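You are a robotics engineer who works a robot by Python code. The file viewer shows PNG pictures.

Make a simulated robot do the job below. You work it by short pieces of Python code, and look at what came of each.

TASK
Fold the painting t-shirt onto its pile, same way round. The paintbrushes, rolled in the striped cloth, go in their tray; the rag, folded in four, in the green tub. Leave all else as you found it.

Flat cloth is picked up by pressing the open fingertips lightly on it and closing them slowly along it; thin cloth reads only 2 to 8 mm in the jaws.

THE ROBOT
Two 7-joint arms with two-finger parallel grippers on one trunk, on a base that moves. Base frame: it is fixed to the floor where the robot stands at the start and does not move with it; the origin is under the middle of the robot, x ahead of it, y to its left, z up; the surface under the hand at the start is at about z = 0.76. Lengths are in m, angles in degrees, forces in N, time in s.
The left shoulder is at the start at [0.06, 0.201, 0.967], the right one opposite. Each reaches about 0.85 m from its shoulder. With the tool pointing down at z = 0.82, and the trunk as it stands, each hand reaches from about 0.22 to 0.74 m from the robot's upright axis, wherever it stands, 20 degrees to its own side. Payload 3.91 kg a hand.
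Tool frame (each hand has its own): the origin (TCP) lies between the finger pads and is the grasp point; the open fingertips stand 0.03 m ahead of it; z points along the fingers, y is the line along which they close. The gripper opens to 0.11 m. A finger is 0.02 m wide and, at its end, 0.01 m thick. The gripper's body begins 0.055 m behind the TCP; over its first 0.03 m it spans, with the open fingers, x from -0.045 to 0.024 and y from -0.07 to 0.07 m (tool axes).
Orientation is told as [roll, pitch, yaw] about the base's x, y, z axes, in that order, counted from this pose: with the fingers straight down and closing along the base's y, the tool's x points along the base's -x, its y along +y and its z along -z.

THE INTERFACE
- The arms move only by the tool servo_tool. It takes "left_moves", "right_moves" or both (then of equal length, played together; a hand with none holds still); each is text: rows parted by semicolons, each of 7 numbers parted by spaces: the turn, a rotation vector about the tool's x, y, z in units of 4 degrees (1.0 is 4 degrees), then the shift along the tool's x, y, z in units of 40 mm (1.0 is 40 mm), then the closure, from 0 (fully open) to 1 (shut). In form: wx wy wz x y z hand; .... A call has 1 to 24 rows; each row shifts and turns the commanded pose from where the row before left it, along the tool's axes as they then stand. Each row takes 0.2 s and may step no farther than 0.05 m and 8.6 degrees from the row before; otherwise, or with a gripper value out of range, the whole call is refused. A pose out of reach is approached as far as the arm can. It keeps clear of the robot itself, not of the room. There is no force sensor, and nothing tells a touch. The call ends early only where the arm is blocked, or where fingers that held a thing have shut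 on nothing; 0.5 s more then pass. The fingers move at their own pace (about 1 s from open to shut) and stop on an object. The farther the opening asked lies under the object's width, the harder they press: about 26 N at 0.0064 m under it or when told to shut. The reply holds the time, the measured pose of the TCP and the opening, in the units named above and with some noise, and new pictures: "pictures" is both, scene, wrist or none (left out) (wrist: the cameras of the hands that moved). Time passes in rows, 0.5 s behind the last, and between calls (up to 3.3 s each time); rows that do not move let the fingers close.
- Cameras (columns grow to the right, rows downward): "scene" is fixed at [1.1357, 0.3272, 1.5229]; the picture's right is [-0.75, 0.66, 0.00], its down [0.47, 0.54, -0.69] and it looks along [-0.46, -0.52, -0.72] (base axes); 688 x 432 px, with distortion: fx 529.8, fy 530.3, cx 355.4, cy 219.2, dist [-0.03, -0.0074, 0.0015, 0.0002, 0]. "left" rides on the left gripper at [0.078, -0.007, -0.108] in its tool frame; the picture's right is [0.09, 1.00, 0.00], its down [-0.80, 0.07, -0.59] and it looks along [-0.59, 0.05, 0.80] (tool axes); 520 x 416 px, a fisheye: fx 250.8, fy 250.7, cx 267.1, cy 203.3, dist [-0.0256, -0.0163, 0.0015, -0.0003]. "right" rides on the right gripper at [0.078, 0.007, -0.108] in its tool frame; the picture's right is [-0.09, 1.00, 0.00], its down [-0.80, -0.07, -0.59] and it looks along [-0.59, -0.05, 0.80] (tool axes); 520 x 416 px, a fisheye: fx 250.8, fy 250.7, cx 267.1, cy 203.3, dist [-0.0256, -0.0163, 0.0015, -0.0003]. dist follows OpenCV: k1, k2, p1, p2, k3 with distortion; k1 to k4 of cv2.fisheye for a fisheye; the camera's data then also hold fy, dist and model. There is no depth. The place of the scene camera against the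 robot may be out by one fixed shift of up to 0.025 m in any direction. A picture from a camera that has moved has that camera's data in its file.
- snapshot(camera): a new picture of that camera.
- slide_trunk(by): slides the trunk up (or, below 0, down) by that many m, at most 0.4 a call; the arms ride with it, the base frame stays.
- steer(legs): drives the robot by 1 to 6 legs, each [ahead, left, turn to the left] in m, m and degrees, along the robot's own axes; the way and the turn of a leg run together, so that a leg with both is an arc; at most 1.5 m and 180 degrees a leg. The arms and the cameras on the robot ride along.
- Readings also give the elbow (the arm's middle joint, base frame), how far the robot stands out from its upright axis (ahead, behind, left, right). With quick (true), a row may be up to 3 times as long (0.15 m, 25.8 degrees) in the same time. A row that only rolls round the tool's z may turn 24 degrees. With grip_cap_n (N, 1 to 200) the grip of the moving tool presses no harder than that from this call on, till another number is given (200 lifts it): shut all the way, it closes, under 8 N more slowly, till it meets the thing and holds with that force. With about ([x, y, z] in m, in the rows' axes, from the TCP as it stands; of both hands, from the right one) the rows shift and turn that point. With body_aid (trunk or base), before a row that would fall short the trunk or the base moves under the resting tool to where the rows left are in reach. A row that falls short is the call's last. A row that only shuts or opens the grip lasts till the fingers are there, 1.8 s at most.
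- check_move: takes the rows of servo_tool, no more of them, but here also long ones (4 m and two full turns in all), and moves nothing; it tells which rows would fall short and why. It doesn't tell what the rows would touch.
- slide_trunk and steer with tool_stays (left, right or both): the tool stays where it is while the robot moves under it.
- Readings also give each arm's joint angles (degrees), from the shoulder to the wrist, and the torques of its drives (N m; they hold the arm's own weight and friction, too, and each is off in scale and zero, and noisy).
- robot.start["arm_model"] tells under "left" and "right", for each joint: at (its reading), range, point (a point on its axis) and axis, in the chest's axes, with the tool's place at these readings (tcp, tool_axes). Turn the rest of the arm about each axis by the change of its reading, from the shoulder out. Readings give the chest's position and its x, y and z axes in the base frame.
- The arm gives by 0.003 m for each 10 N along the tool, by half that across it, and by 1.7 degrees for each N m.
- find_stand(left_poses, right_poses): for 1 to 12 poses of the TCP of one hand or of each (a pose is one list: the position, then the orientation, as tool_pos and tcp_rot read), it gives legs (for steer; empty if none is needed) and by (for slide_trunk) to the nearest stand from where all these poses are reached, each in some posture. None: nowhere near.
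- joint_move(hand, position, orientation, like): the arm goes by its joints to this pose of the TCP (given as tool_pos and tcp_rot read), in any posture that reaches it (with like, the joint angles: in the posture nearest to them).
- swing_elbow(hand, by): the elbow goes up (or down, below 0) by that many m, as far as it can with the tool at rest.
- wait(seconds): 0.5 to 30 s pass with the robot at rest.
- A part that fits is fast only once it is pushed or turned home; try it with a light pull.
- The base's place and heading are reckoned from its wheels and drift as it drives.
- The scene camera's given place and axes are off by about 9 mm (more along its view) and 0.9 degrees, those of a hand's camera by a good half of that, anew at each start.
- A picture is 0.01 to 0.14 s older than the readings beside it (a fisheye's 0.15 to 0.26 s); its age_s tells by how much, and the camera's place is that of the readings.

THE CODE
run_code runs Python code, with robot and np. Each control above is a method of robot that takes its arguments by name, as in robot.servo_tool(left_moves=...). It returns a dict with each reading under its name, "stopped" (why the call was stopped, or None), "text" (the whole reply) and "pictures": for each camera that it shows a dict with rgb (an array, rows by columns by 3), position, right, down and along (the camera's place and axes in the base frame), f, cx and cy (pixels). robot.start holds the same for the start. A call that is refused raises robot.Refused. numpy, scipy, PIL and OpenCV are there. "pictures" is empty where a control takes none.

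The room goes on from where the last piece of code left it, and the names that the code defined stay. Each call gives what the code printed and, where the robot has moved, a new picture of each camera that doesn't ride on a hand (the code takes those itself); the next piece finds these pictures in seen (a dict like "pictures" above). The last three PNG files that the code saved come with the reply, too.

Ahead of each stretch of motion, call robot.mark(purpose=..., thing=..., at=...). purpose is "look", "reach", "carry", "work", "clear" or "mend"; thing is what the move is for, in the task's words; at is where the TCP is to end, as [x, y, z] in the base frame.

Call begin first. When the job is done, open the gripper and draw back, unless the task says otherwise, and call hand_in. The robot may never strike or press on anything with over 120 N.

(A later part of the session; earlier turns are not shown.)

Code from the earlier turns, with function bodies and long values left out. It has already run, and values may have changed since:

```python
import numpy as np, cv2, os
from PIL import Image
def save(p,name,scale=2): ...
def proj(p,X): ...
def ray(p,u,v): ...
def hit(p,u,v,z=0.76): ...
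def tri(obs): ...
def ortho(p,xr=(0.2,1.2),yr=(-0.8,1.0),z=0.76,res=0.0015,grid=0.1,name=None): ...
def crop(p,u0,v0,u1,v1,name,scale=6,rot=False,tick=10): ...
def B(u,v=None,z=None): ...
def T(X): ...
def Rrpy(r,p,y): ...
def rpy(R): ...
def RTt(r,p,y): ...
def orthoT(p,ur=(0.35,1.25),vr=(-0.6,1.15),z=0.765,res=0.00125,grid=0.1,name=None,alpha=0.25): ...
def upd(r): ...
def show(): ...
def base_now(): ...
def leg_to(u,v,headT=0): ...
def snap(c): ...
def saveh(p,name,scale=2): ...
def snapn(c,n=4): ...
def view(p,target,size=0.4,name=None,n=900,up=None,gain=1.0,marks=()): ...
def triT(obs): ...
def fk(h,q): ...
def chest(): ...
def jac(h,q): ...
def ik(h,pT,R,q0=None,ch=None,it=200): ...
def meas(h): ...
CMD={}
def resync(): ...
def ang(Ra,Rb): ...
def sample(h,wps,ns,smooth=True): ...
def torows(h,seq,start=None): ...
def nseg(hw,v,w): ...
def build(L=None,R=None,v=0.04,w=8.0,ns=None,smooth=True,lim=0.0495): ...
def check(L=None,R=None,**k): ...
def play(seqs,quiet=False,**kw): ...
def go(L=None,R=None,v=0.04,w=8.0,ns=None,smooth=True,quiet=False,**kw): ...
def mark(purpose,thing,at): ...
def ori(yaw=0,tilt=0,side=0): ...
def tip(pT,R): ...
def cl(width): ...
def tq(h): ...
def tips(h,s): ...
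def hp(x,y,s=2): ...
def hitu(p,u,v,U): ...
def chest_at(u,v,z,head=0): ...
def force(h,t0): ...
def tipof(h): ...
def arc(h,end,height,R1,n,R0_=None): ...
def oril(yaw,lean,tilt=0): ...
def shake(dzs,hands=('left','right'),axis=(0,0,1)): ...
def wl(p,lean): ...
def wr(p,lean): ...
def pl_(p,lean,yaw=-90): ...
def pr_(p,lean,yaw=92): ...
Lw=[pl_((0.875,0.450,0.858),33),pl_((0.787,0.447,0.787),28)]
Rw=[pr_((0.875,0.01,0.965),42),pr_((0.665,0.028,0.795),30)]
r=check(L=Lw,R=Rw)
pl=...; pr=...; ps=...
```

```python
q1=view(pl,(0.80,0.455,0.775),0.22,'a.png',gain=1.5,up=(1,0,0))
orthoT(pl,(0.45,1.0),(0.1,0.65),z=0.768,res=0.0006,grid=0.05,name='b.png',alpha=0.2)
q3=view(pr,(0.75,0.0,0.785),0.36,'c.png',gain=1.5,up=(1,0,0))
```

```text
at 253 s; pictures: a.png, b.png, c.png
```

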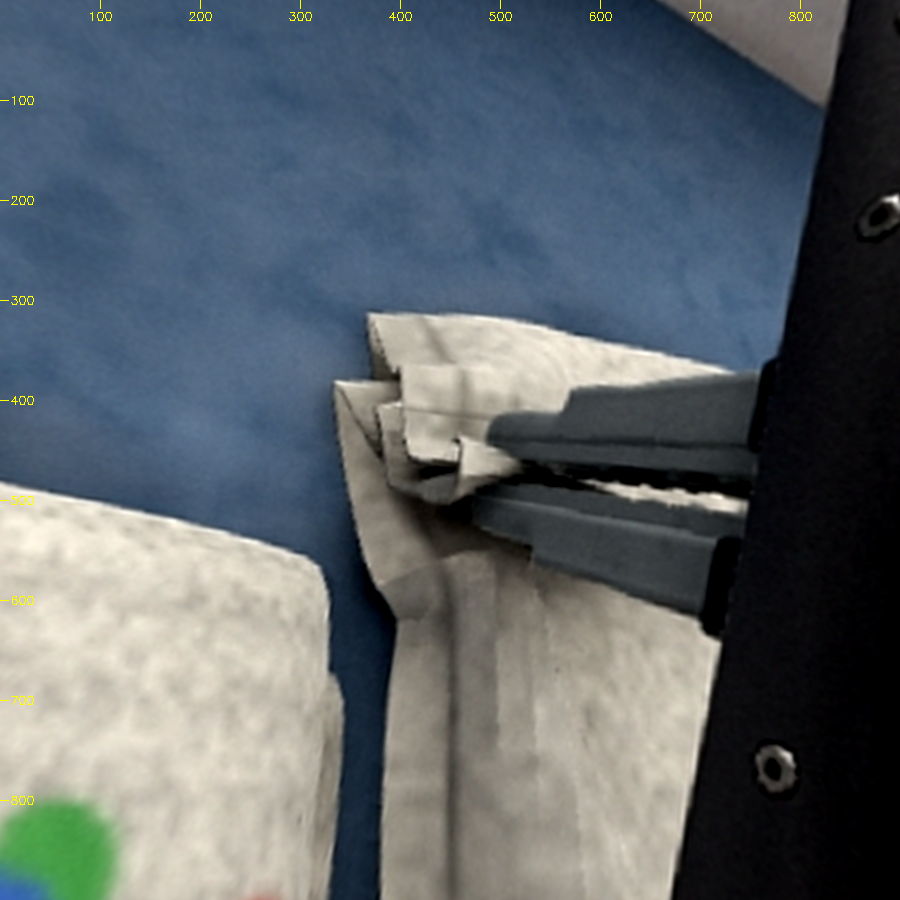

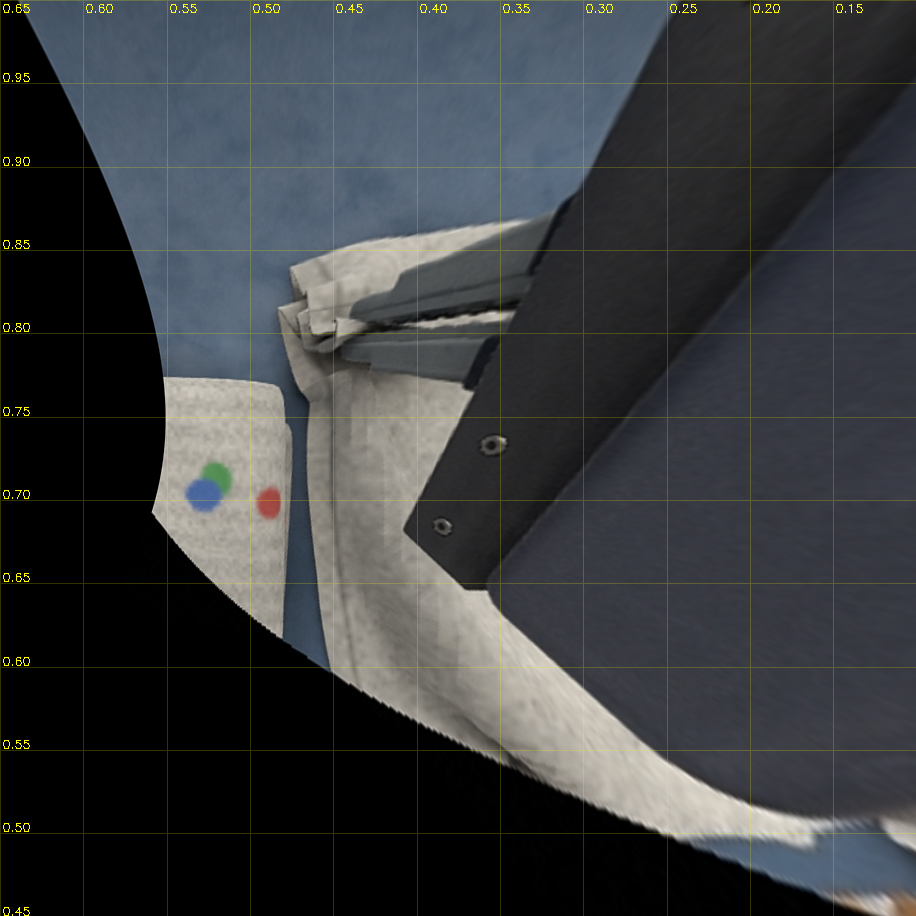

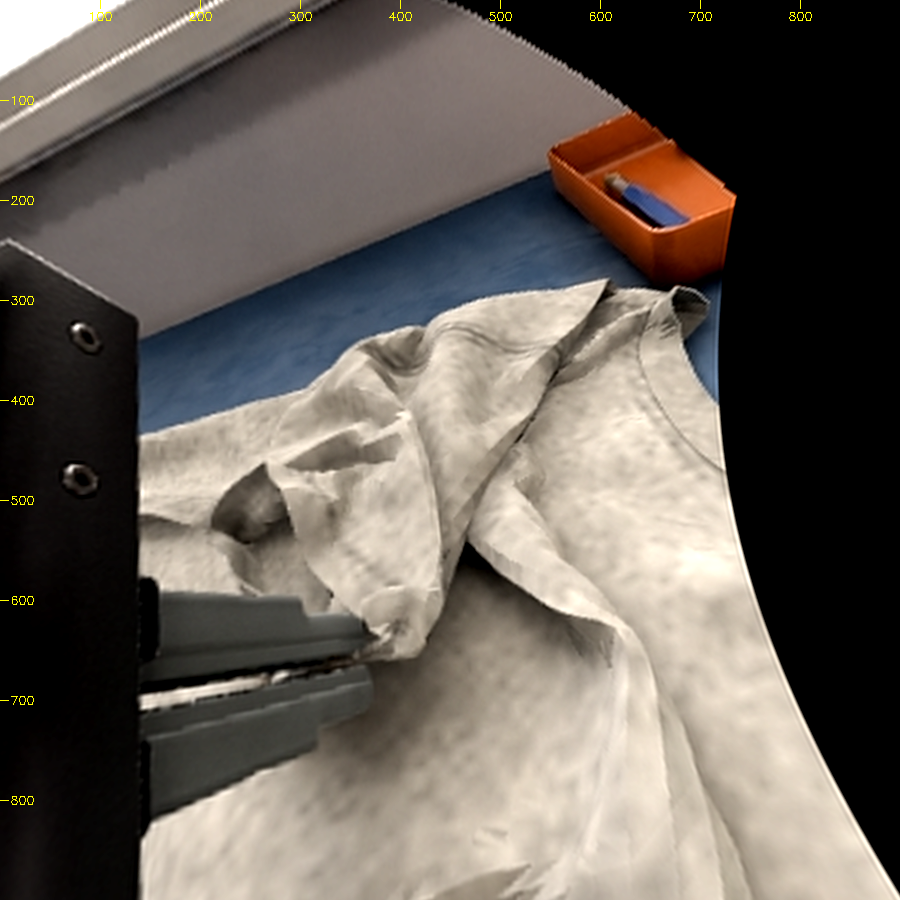

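```python
Lw=[pl_((0.765,0.452,0.795),28),pl_((0.742,0.452,0.785),28)]
mark('work','painting t-shirt',Lw[-1][0])
go(L=Lw,ns=[2,3])
pl=snapn('left',3); ps=snapn('scene',3)
q1=view(pl,(0.78,0.455,0.775),0.22,'a.png',gain=1.5,up=(1,0,0))
orthoT(pl,(0.45,1.0),(0.1,0.65),z=0.768,res=0.0006,grid=0.05,name='b.png',alpha=0.2)
orthoT(ps,(0.38,1.0),(-0.25,0.6),z=0.772,res=0.0008,grid=0.05,name='o.png',alpha=0.2);
```

```text
rows 5 err mm/deg {'left': (array([ 1.3, -1.4,  0.2]), np.float64(0.2))}
left T [0.7293 0.4506 0.8117] rpyT [ 28.1   0.1 -90.1] w 0.0034 q [-5.8, 65.3, -33.1, 97.1, -51.4, -16.2, -42.4] elbT [0.54 0.39 1.29]
right T [0.6512 0.0285 0.821 ] rpyT [-30.1   0.9  91.7] w 0.0026 q [-41.2, 78.2, -44.2, 115.3, -23.0, -28.0, -38.8] elbT [0.48 0.14 1.28]
base T [0.172 0.168] head -0.1 chest z 1.142 clock 254.3 stopped None
at 254 s; pictures: scene, a.png, b.png, o.png
```

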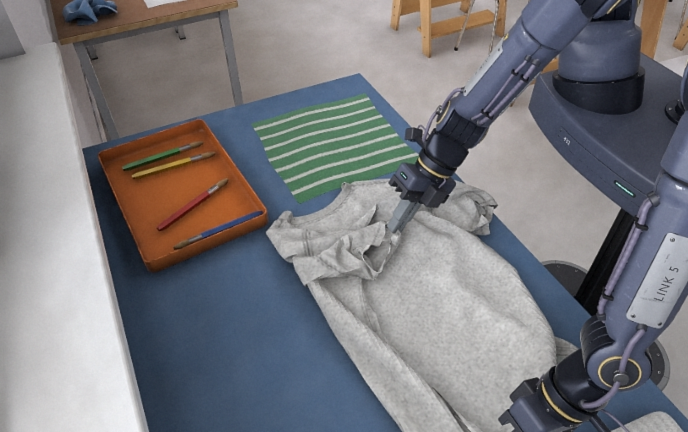

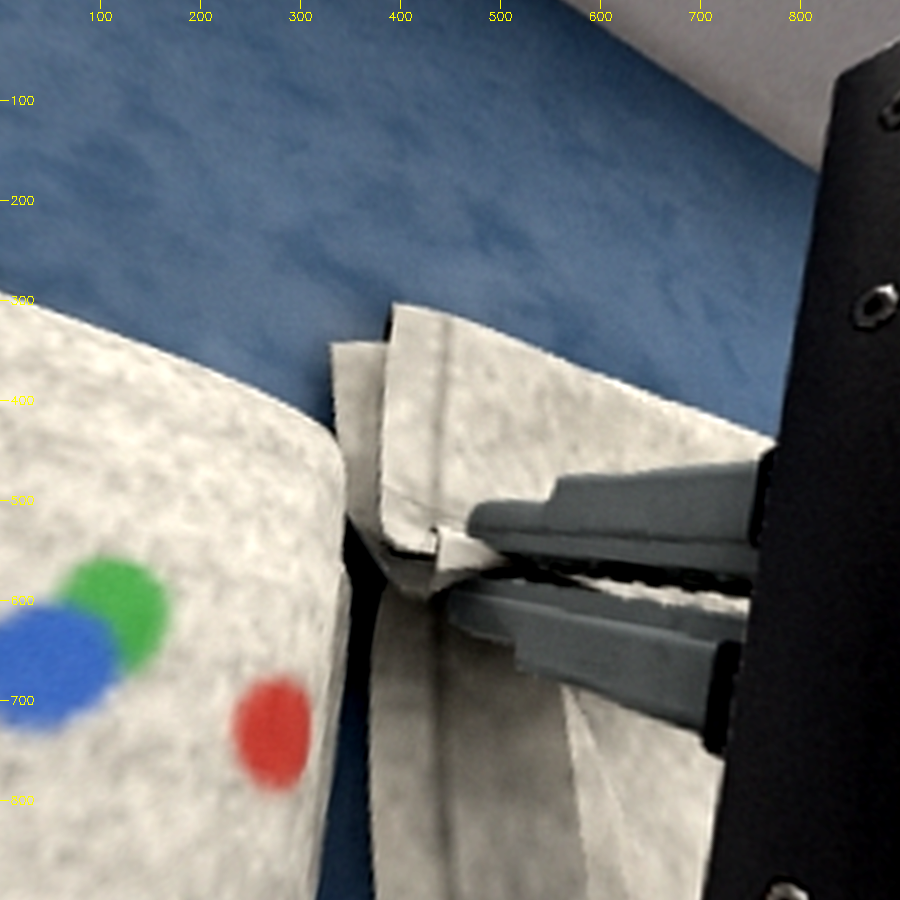

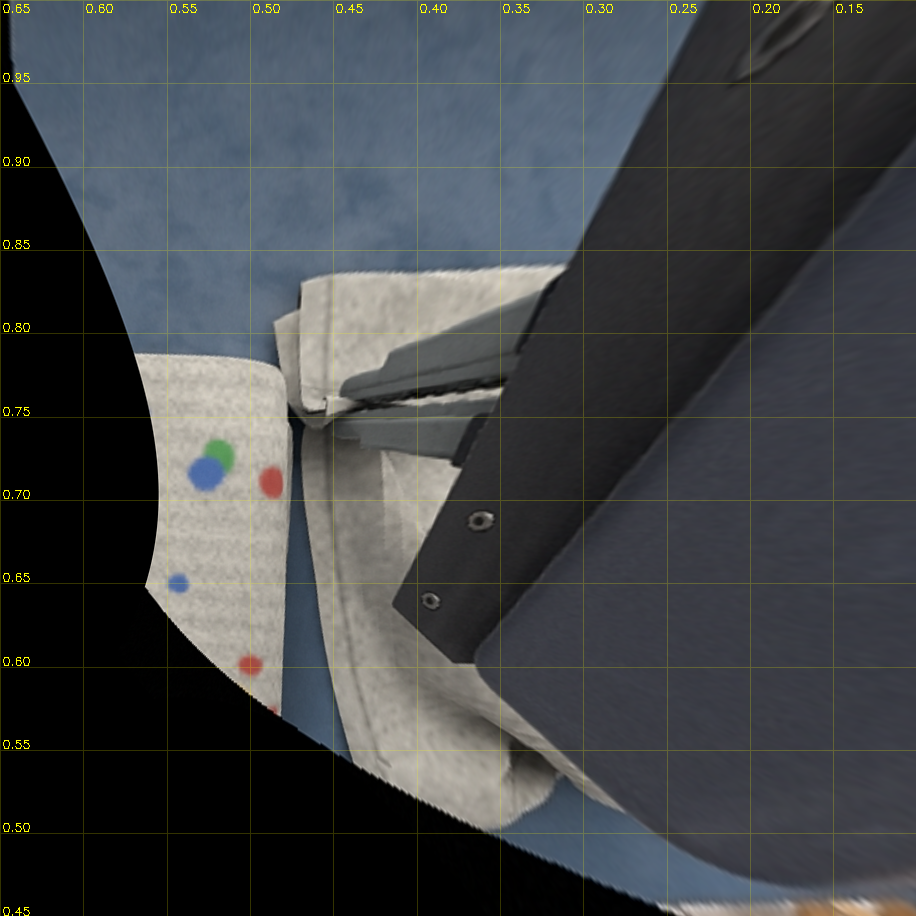

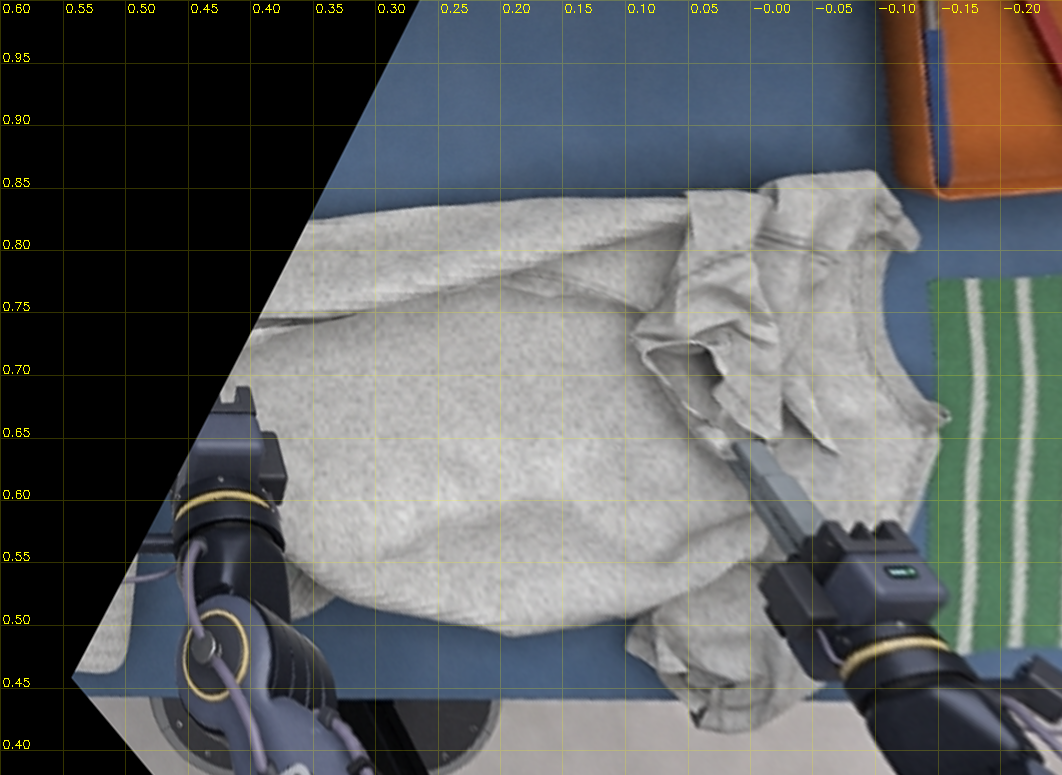

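```python
def up_along(h,d): p,R=CMD[h]; return (p-d*T(R[:,2]),R)
Lw=[up_along('left',0.045)+(cl(0.03),), pl_((0.60,0.42,0.89),8)+(cl(0.04),), pl_((0.505,0.40,0.86),0)+(cl(0.045),)]
Rw=[up_along('right',0.045)+(cl(0.03),), pr_((0.56,0.0,0.90),8)+(cl(0.04),), pr_((0.49,-0.02,0.89),0,90)+(cl(0.045),)]
r=check(L=Lw,R=Rw)
if 'every row' in r['text']:
    mark('clear','painting t-shirt',Rw[0][0])
    go(L=[(None,None,cl(0.03))],R=[(None,None,cl(0.03))],ns=[1],quiet=True)
    go(L=Lw[:1],R=Rw[:1],ns=[3],quiet=True)
    mark('reach','painting t-shirt',Rw[-1][0])
    go(L=Lw[1:],R=Rw[1:],ns=[4,4])
    ps=snapn('scene',3); pl=snapn('left',3); pr=snapn('right',3)
    orthoT(ps,(0.38,1.0),(-0.25,0.6),z=0.772,res=0.0008,grid=0.05,name='o.png',alpha=0.2)
    saveh(pl,'l.png'); saveh(pr,'r.png')
```

```text
rows [2, 4, 3] | every row is in reach
rows 8 err mm/deg {'left': (array([ 1.7, -0.1, -0.7]), np.float64(0.2)), 'right': (array([1.8, 0.5, 0.1]), np.float64(0.2))}
left T [0.5067 0.3999 0.8893] rpyT [  0.1   0.2 -89.9] w 0.0454 q [5.3, 36.9, -5.3, 130.0, -61.0, 19.3, -40.3] elbT [0.44 0.48 1.39]
right T [ 0.4918 -0.0195  0.9201] rpyT [ 0.2 -0.1 90.1] w 0.0446 q [-15.3, 34.2, -14.7, 133.7, -40.3, 18.3, -48.3] elbT [ 0.42 -0.09  1.42]
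base T [0.172 0.168] head -0.1 chest z 1.1419 clock 259.6 stopped None
at 260 s; pictures: scene, o.png, l.png, r.png
```

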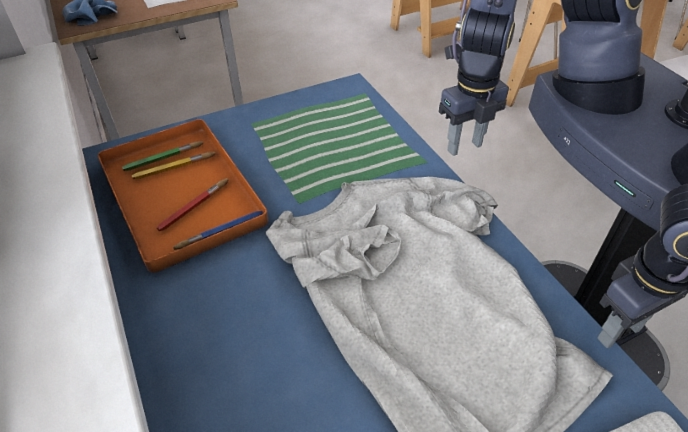

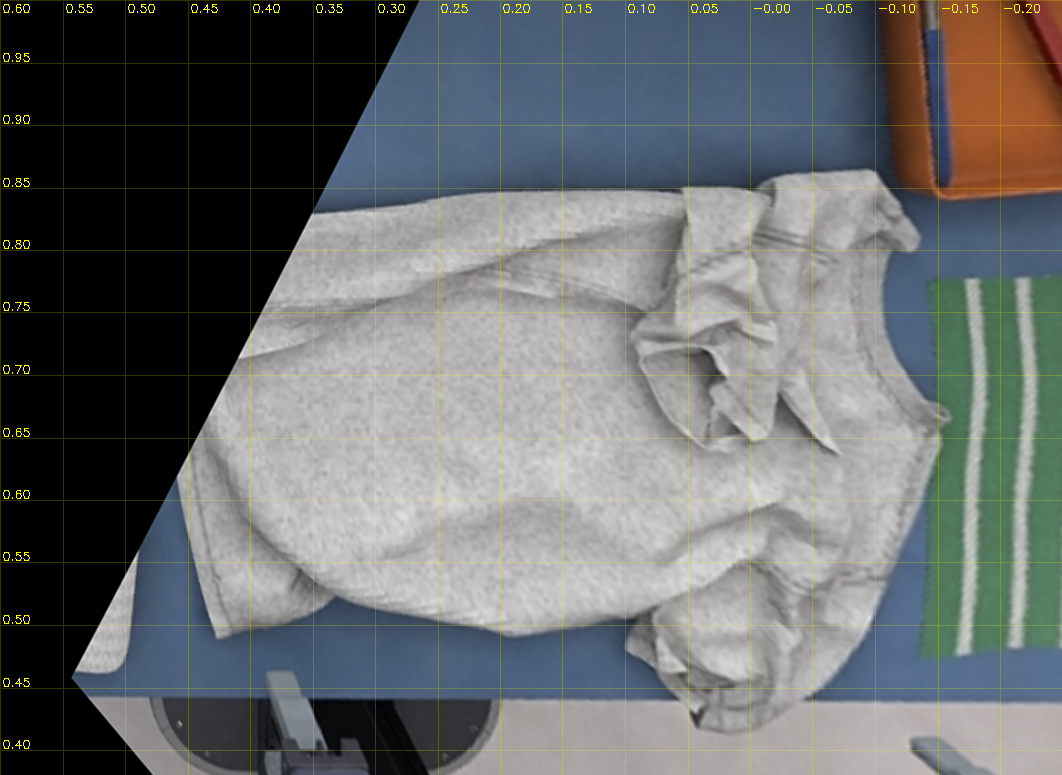

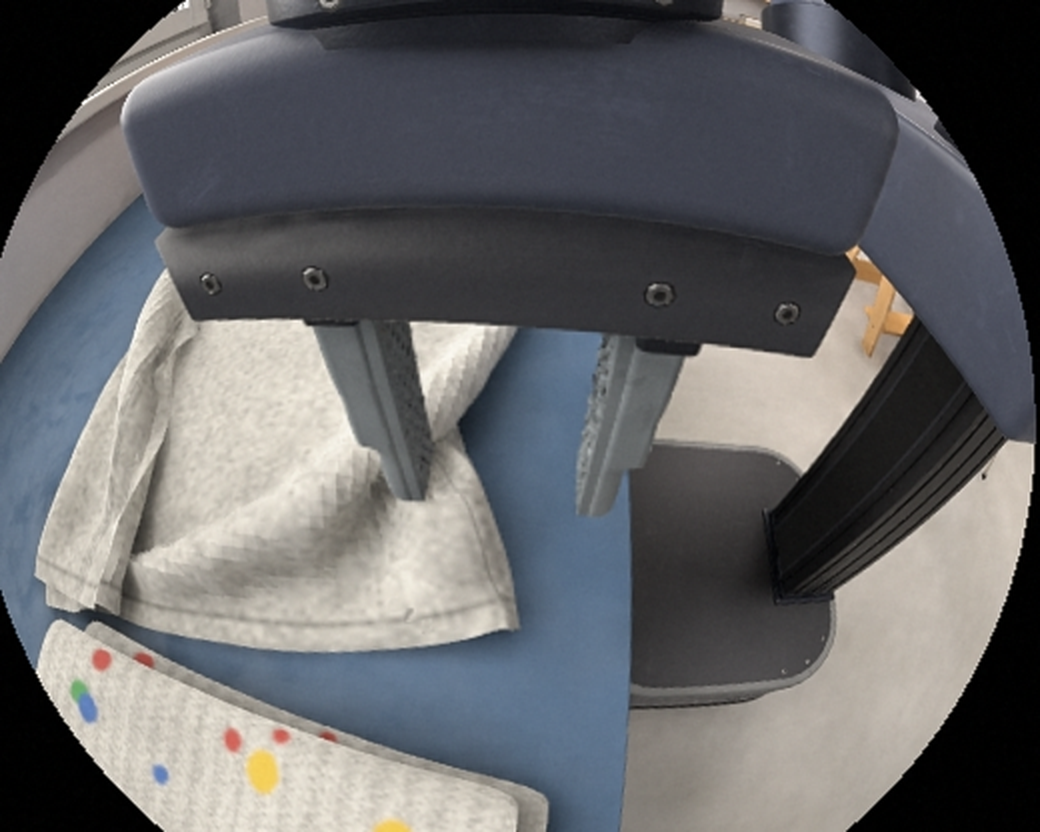

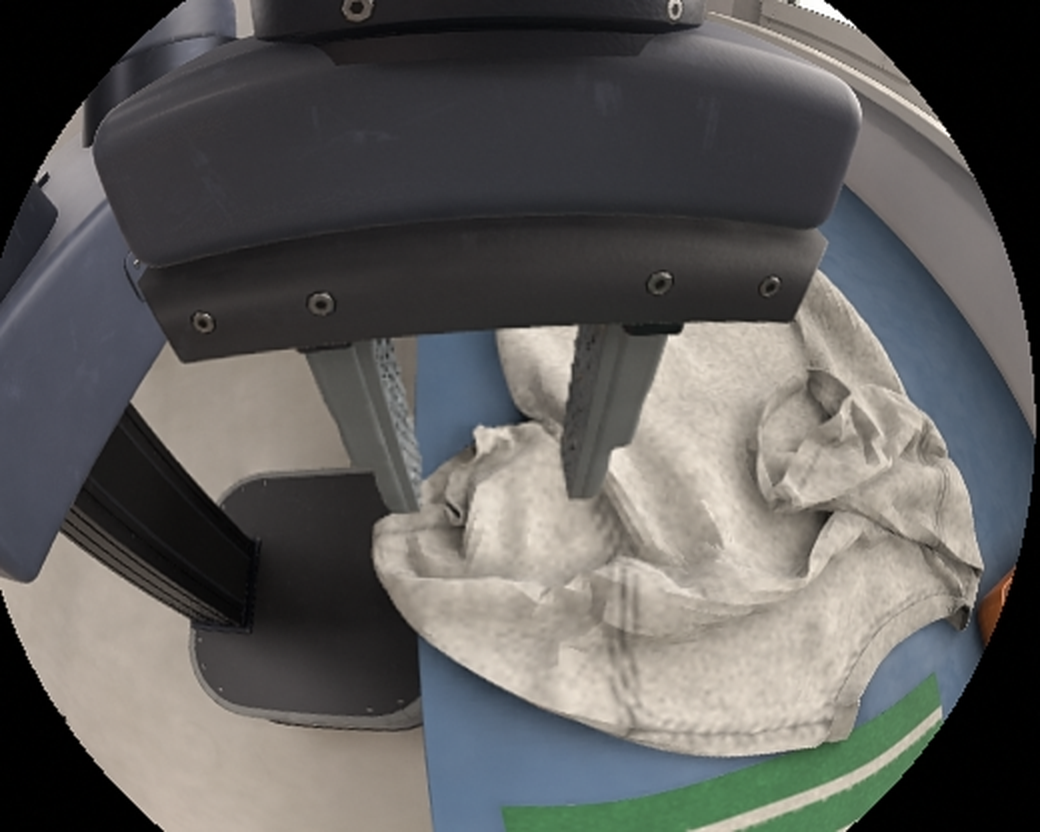

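```python
orthoT(pl,(0.40,0.90),(0.15,0.60),z=0.765,res=0.0005,grid=0.05,name='a.png',alpha=0.2)
orthoT(pr,(0.37,0.90),(-0.22,0.23),z=0.772,res=0.0005,grid=0.05,name='b.png',alpha=0.2)
q1=view(ps,(0.49,0.01,0.775),0.26,'c.png',gain=1.6,up=(1,0,0))
```

```text
at 260 s; pictures: a.png, b.png, c.png
```

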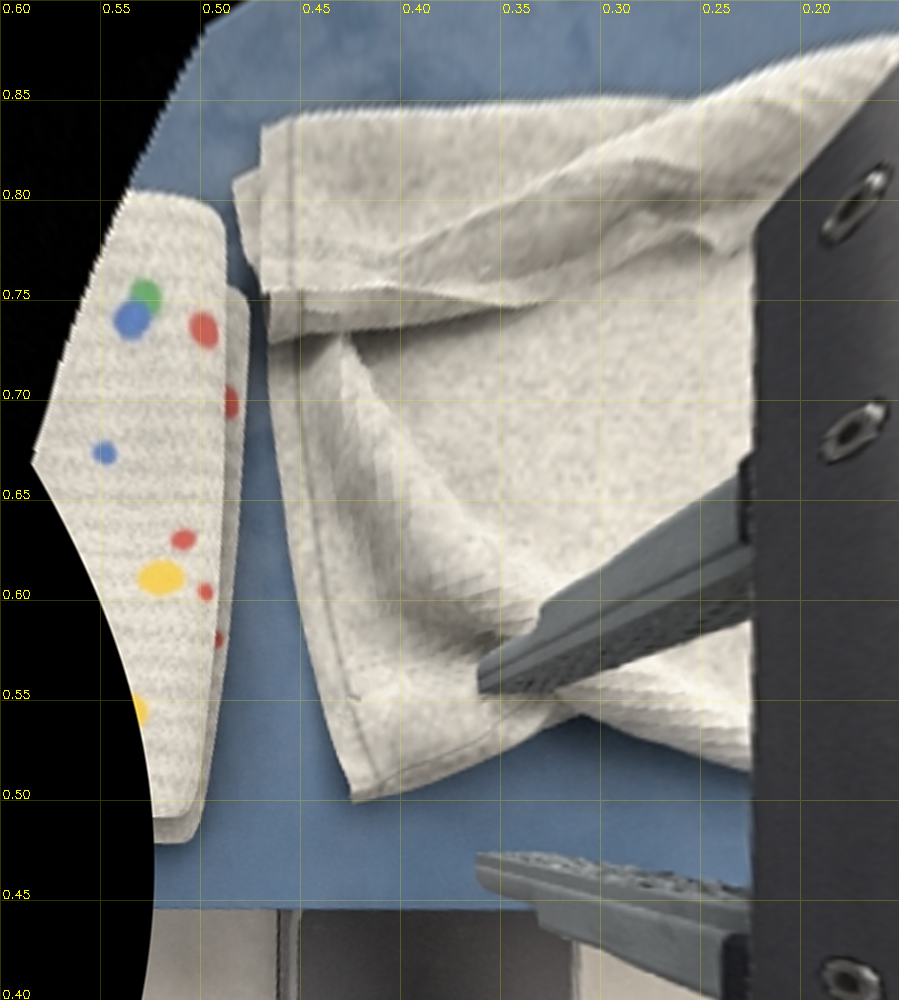

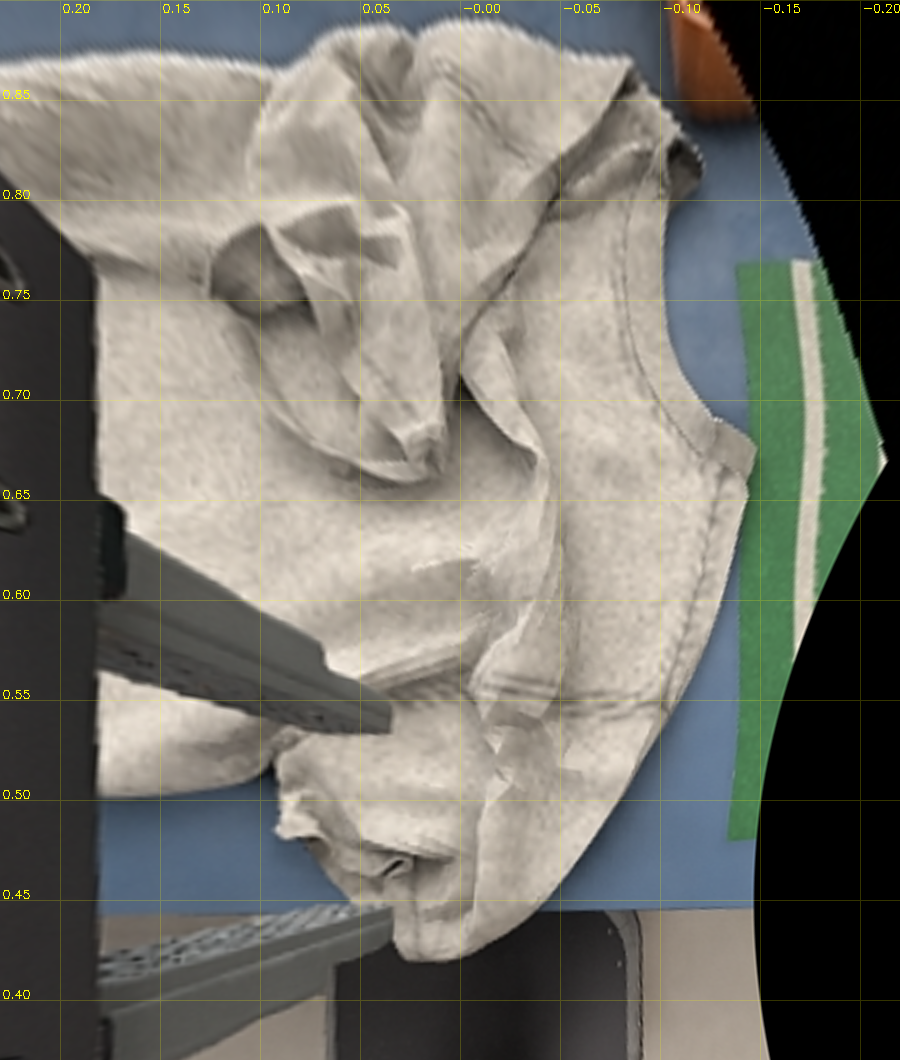

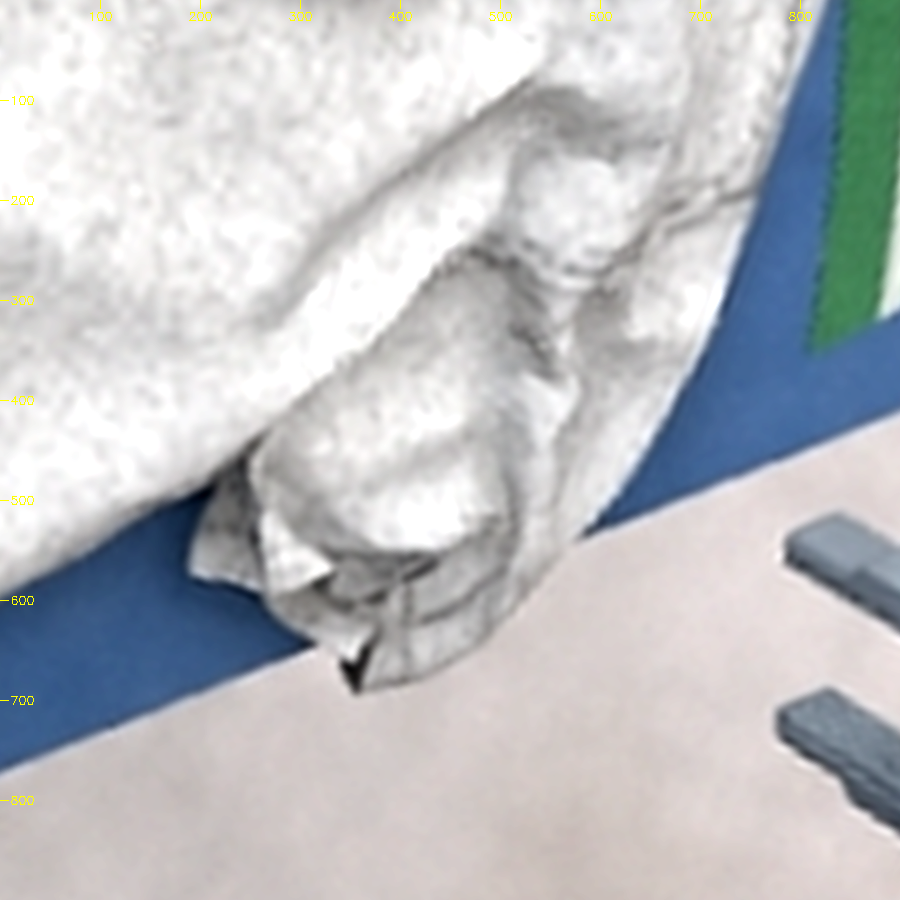

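```python
Rl=ori(-71,0); Rr=ori(92,0)
pL=np.array([0.5235,0.4045,0.760]); pR=np.array([0.4375,0.003,0.7605])
Lw=[(tip(pL+[0,0,0.03],Rl),Rl,cl(0.045)),(tip(pL,Rl),Rl,cl(0.045))]
Rw=[(tip(pR+[0,0,0.05],Rr),Rr,cl(0.052)),(tip(pR,Rr),Rr,cl(0.052))]
r=check(L=Lw,R=Rw)
if 'every row' in r['text']:
    mark('reach','painting t-shirt',Rw[-1][0])
    go(L=Lw,R=Rw,ns=[4,4])
    pl=snapn('left',2); pr=snapn('right',2)
    saveh(pl,'l.png'); saveh(pr,'r.png')
```

```text
rows [3, 2] | every row is in reach
rows 8 err mm/deg {'left': (array([ 1.5, -0.2,  2.2]), np.float64(0.4)), 'right': (array([0.9, 0.3, 1.5]), np.float64(0.3))}
left T [0.525  0.4043 0.7922] rpyT [  0.3  -0.2 -71. ] w 0.0451 q [-5.7, 60.3, -25.0, 120.3, -60.8, -2.0, -17.0] elbT [0.53 0.4  1.31]
right T [0.4384 0.0033 0.792 ] rpyT [-0.2  0.1 91.8] w 0.0506 q [-33.4, 75.4, -33.0, 134.7, -34.9, -23.2, -38.2] elbT [0.51 0.1  1.28]
base T [0.172 0.168] head -0.1 chest z 1.1423 clock 261.6 stopped None
at 262 s; pictures: scene, l.png, r.png
```

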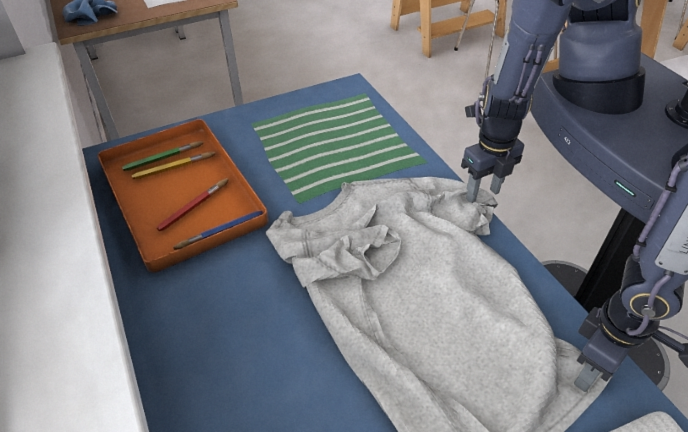

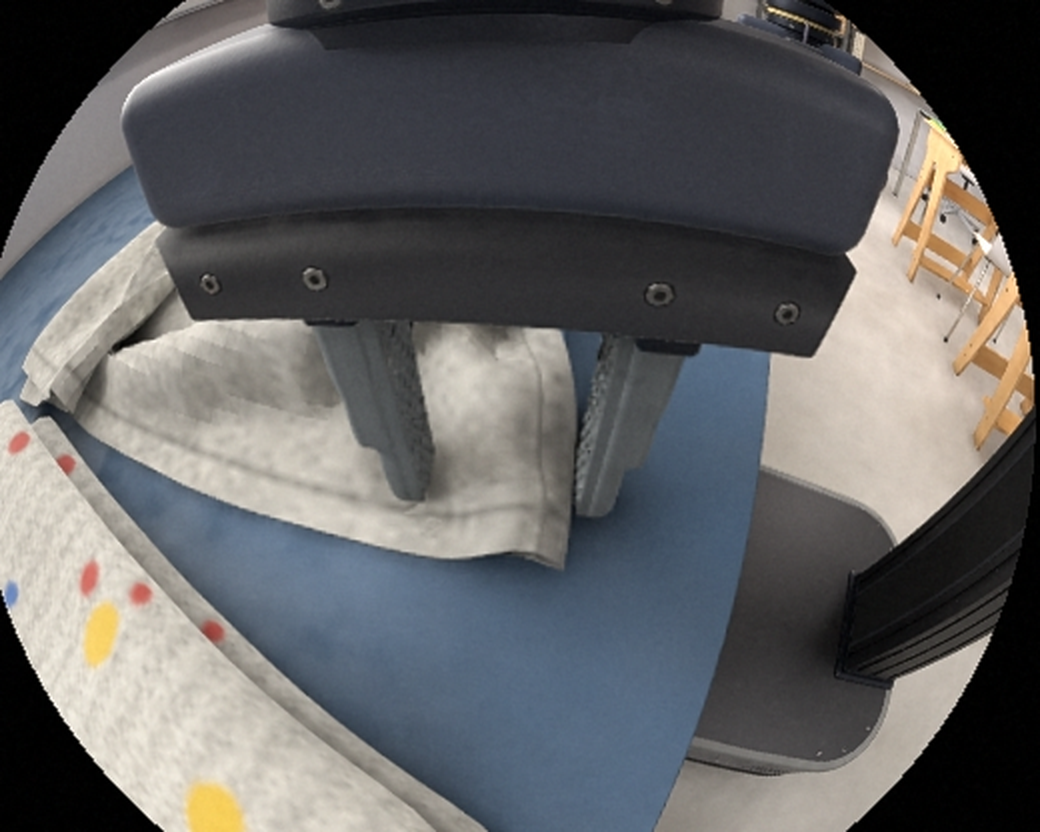

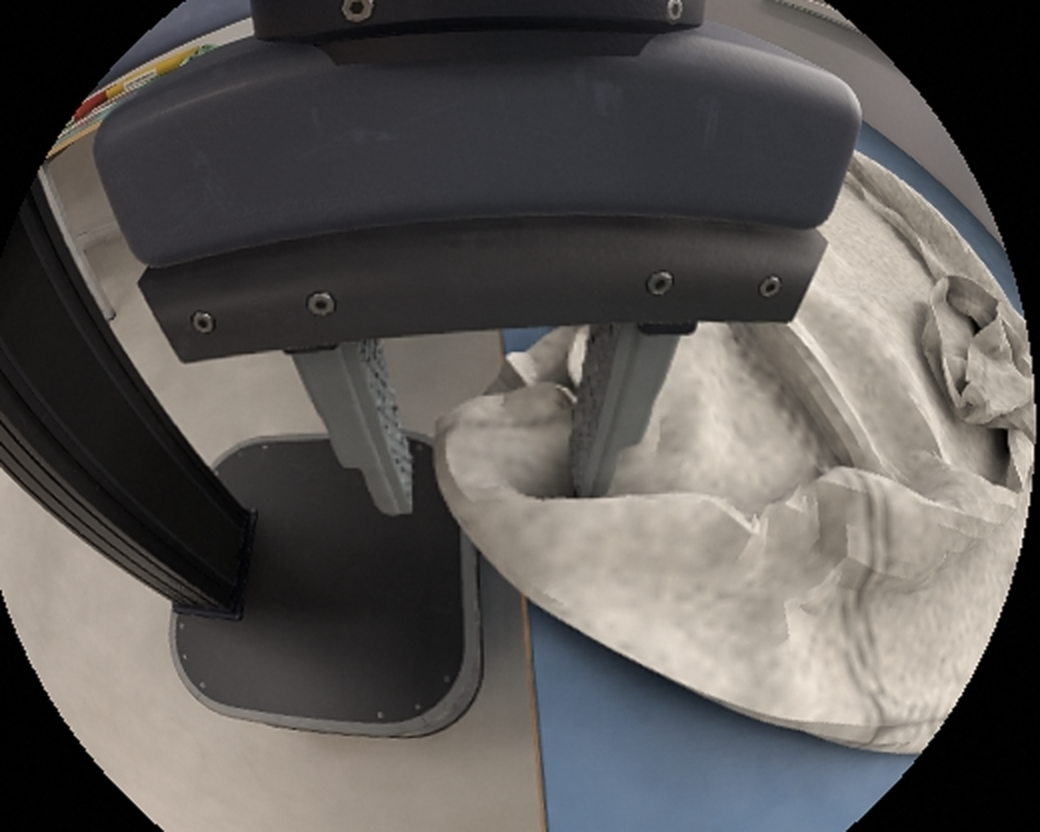

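```python
p0=CMD['right'][0].copy(); q0=CMD['left'][0].copy()
Rw=[(p0+[0.007,0,0],None,cl(0.036)),(p0+[0.015,0,0],None,cl(0.018)),(p0+[0.018,0,0],None,cl(0.012)),(None,None,1.0)]
Lw=[(q0+[0,0,1e-4],None,cl(0.03)),(q0+[0,0,2e-4],None,cl(0.016)),(q0+[0,0,3e-4],None,cl(0.012)),(None,None,1.0)]
try:
    go(L=Lw,R=Rw,ns=[2,2,1,1],smooth=False)
except RuntimeError:
    go(L=[(None,None,1.0)],R=[(None,None,1.0)],ns=[1])
pl=snapn('left',2); pr=snapn('right',2)
saveh(pl,'l.png'); saveh(pr,'r.png')
```

```text
rows 6 err mm/deg {'left': (array([4.2, 0.6, 2.9]), np.float64(0.8)), 'right': (array([-0.7,  0.5,  2. ]), np.float64(0.5))}
left T [0.5277 0.4051 0.7932] rpyT [  0.6  -0.5 -70.9] w 0.0066 q [-5.3, 59.9, -24.7, 120.1, -61.0, -1.9, -17.0] elbT [0.53 0.4  1.31]
right T [0.4548 0.0035 0.7925] rpyT [ 0.4  0.1 91.8] w 0.0034 q [-30.4, 72.3, -31.5, 131.8, -38.3, -17.8, -37.4] elbT [0.51 0.08 1.3 ]
base T [0.172 0.168] head -0.1 chest z 1.142 clock 268.1 stopped None
at 268 s; pictures: scene, l.png, r.png
```

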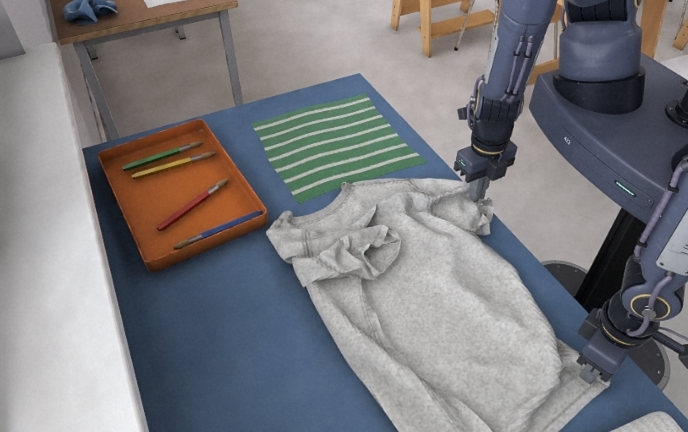

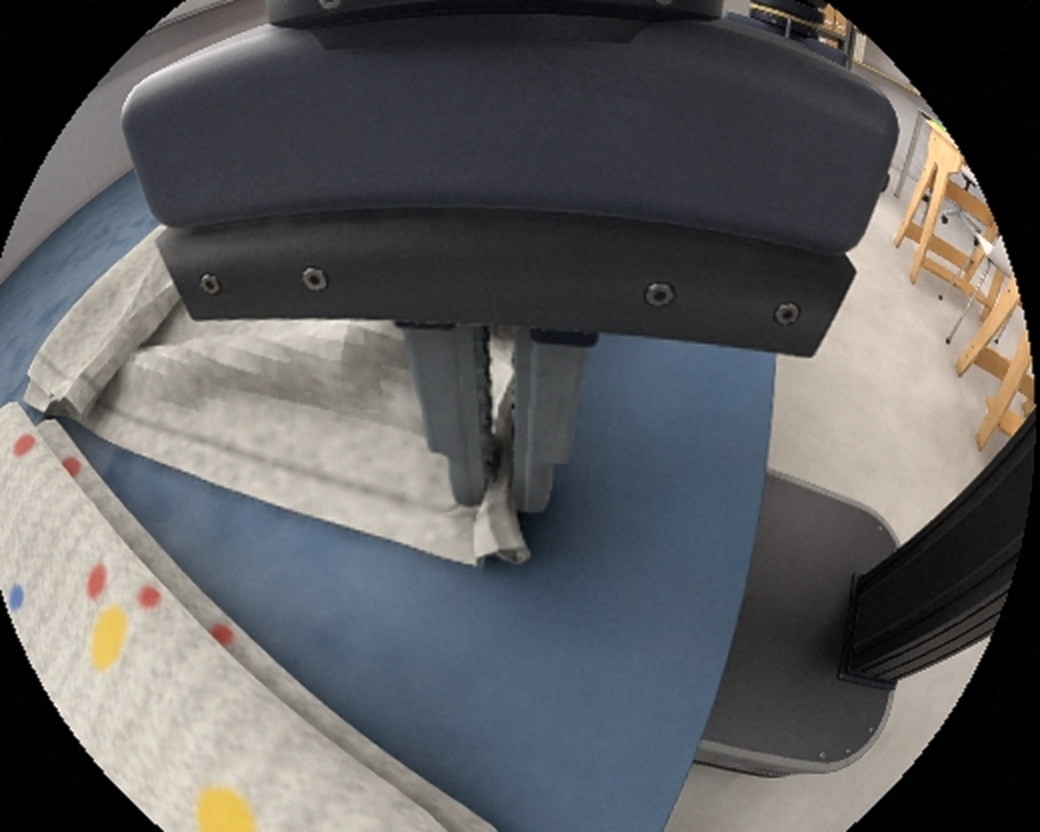

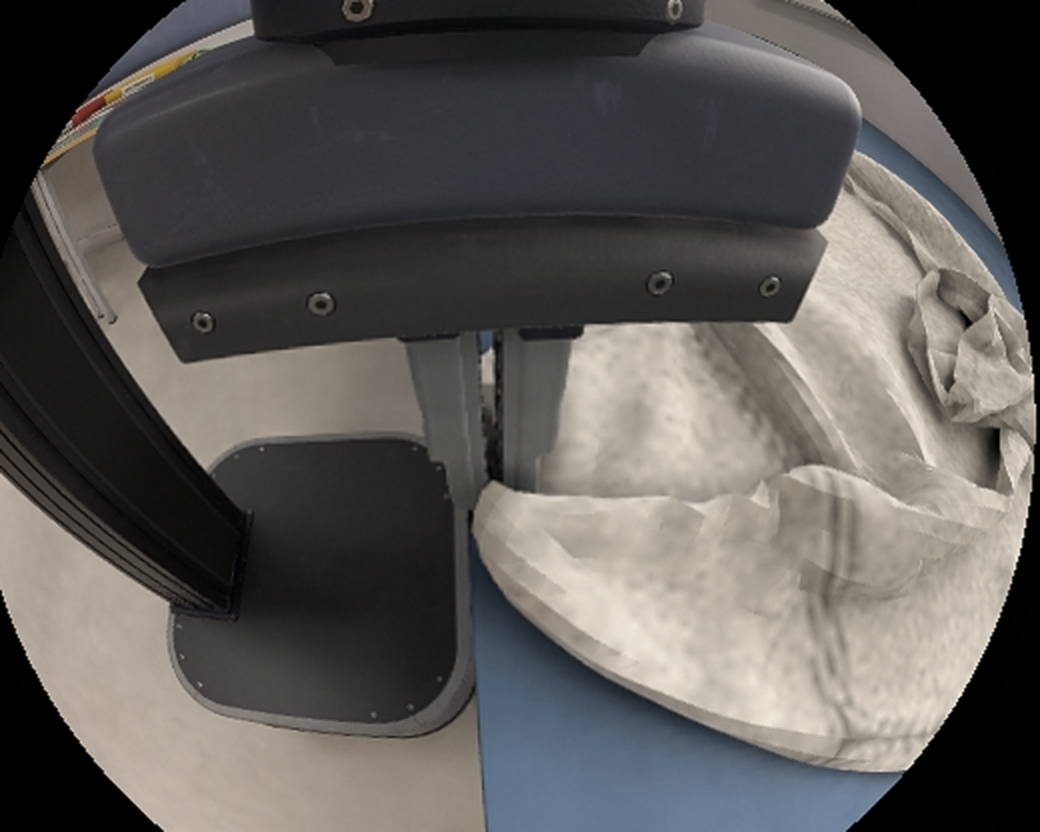

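```python
Lw=[pl_((0.525,0.435,0.815),0,-80),pl_((0.585,0.447,0.853),0,-90)]
Rw=[pr_((0.47,-0.02,0.875),0,92),pr_((0.595,-0.02,0.948),0,90)]
r=check(L=Lw+[pl_((0.66,0.447,0.787),0,-92)],R=Rw+[pr_((0.775,0.02,0.825),0,90)])
if 'every row' in r['text']:
    mark('work','painting t-shirt',Rw[-1][0])
    go(L=Lw,R=Rw,ns=[5,6])
    ps=snapn('scene',3); pl=snapn('left',2); pr=snapn('right',2)
    save(ps,'s.png'); saveh(pl,'l.png'); saveh(pr,'r.png')
```

```text
rows [3, 4, 7] | every row is in reach
rows 11 err mm/deg {'left': (array([ 2.1, -0.3, -1. ]), np.float64(0.1)), 'right': (array([ 1.7,  0.7, -0.8]), np.float64(0.3))}
left T [0.5871 0.4467 0.882 ] rpyT [  0.   -0.1 -90. ] w 0.005 q [22.4, 41.2, 9.1, 112.3, -52.7, 32.3, -59.1] elbT [0.44 0.53 1.35]
right T [ 0.5967 -0.0193  0.9772] rpyT [ 0.3 -0.1 90.1] w 0.0034 q [-5.7, 32.0, -1.2, 112.2, -29.7, 41.5, -61.9] elbT [ 0.41 -0.12  1.42]
base T [0.172 0.168] head -0.1 chest z 1.1415 clock 270.8 stopped None
at 272 s; pictures: scene, s.png, l.png, r.png
```

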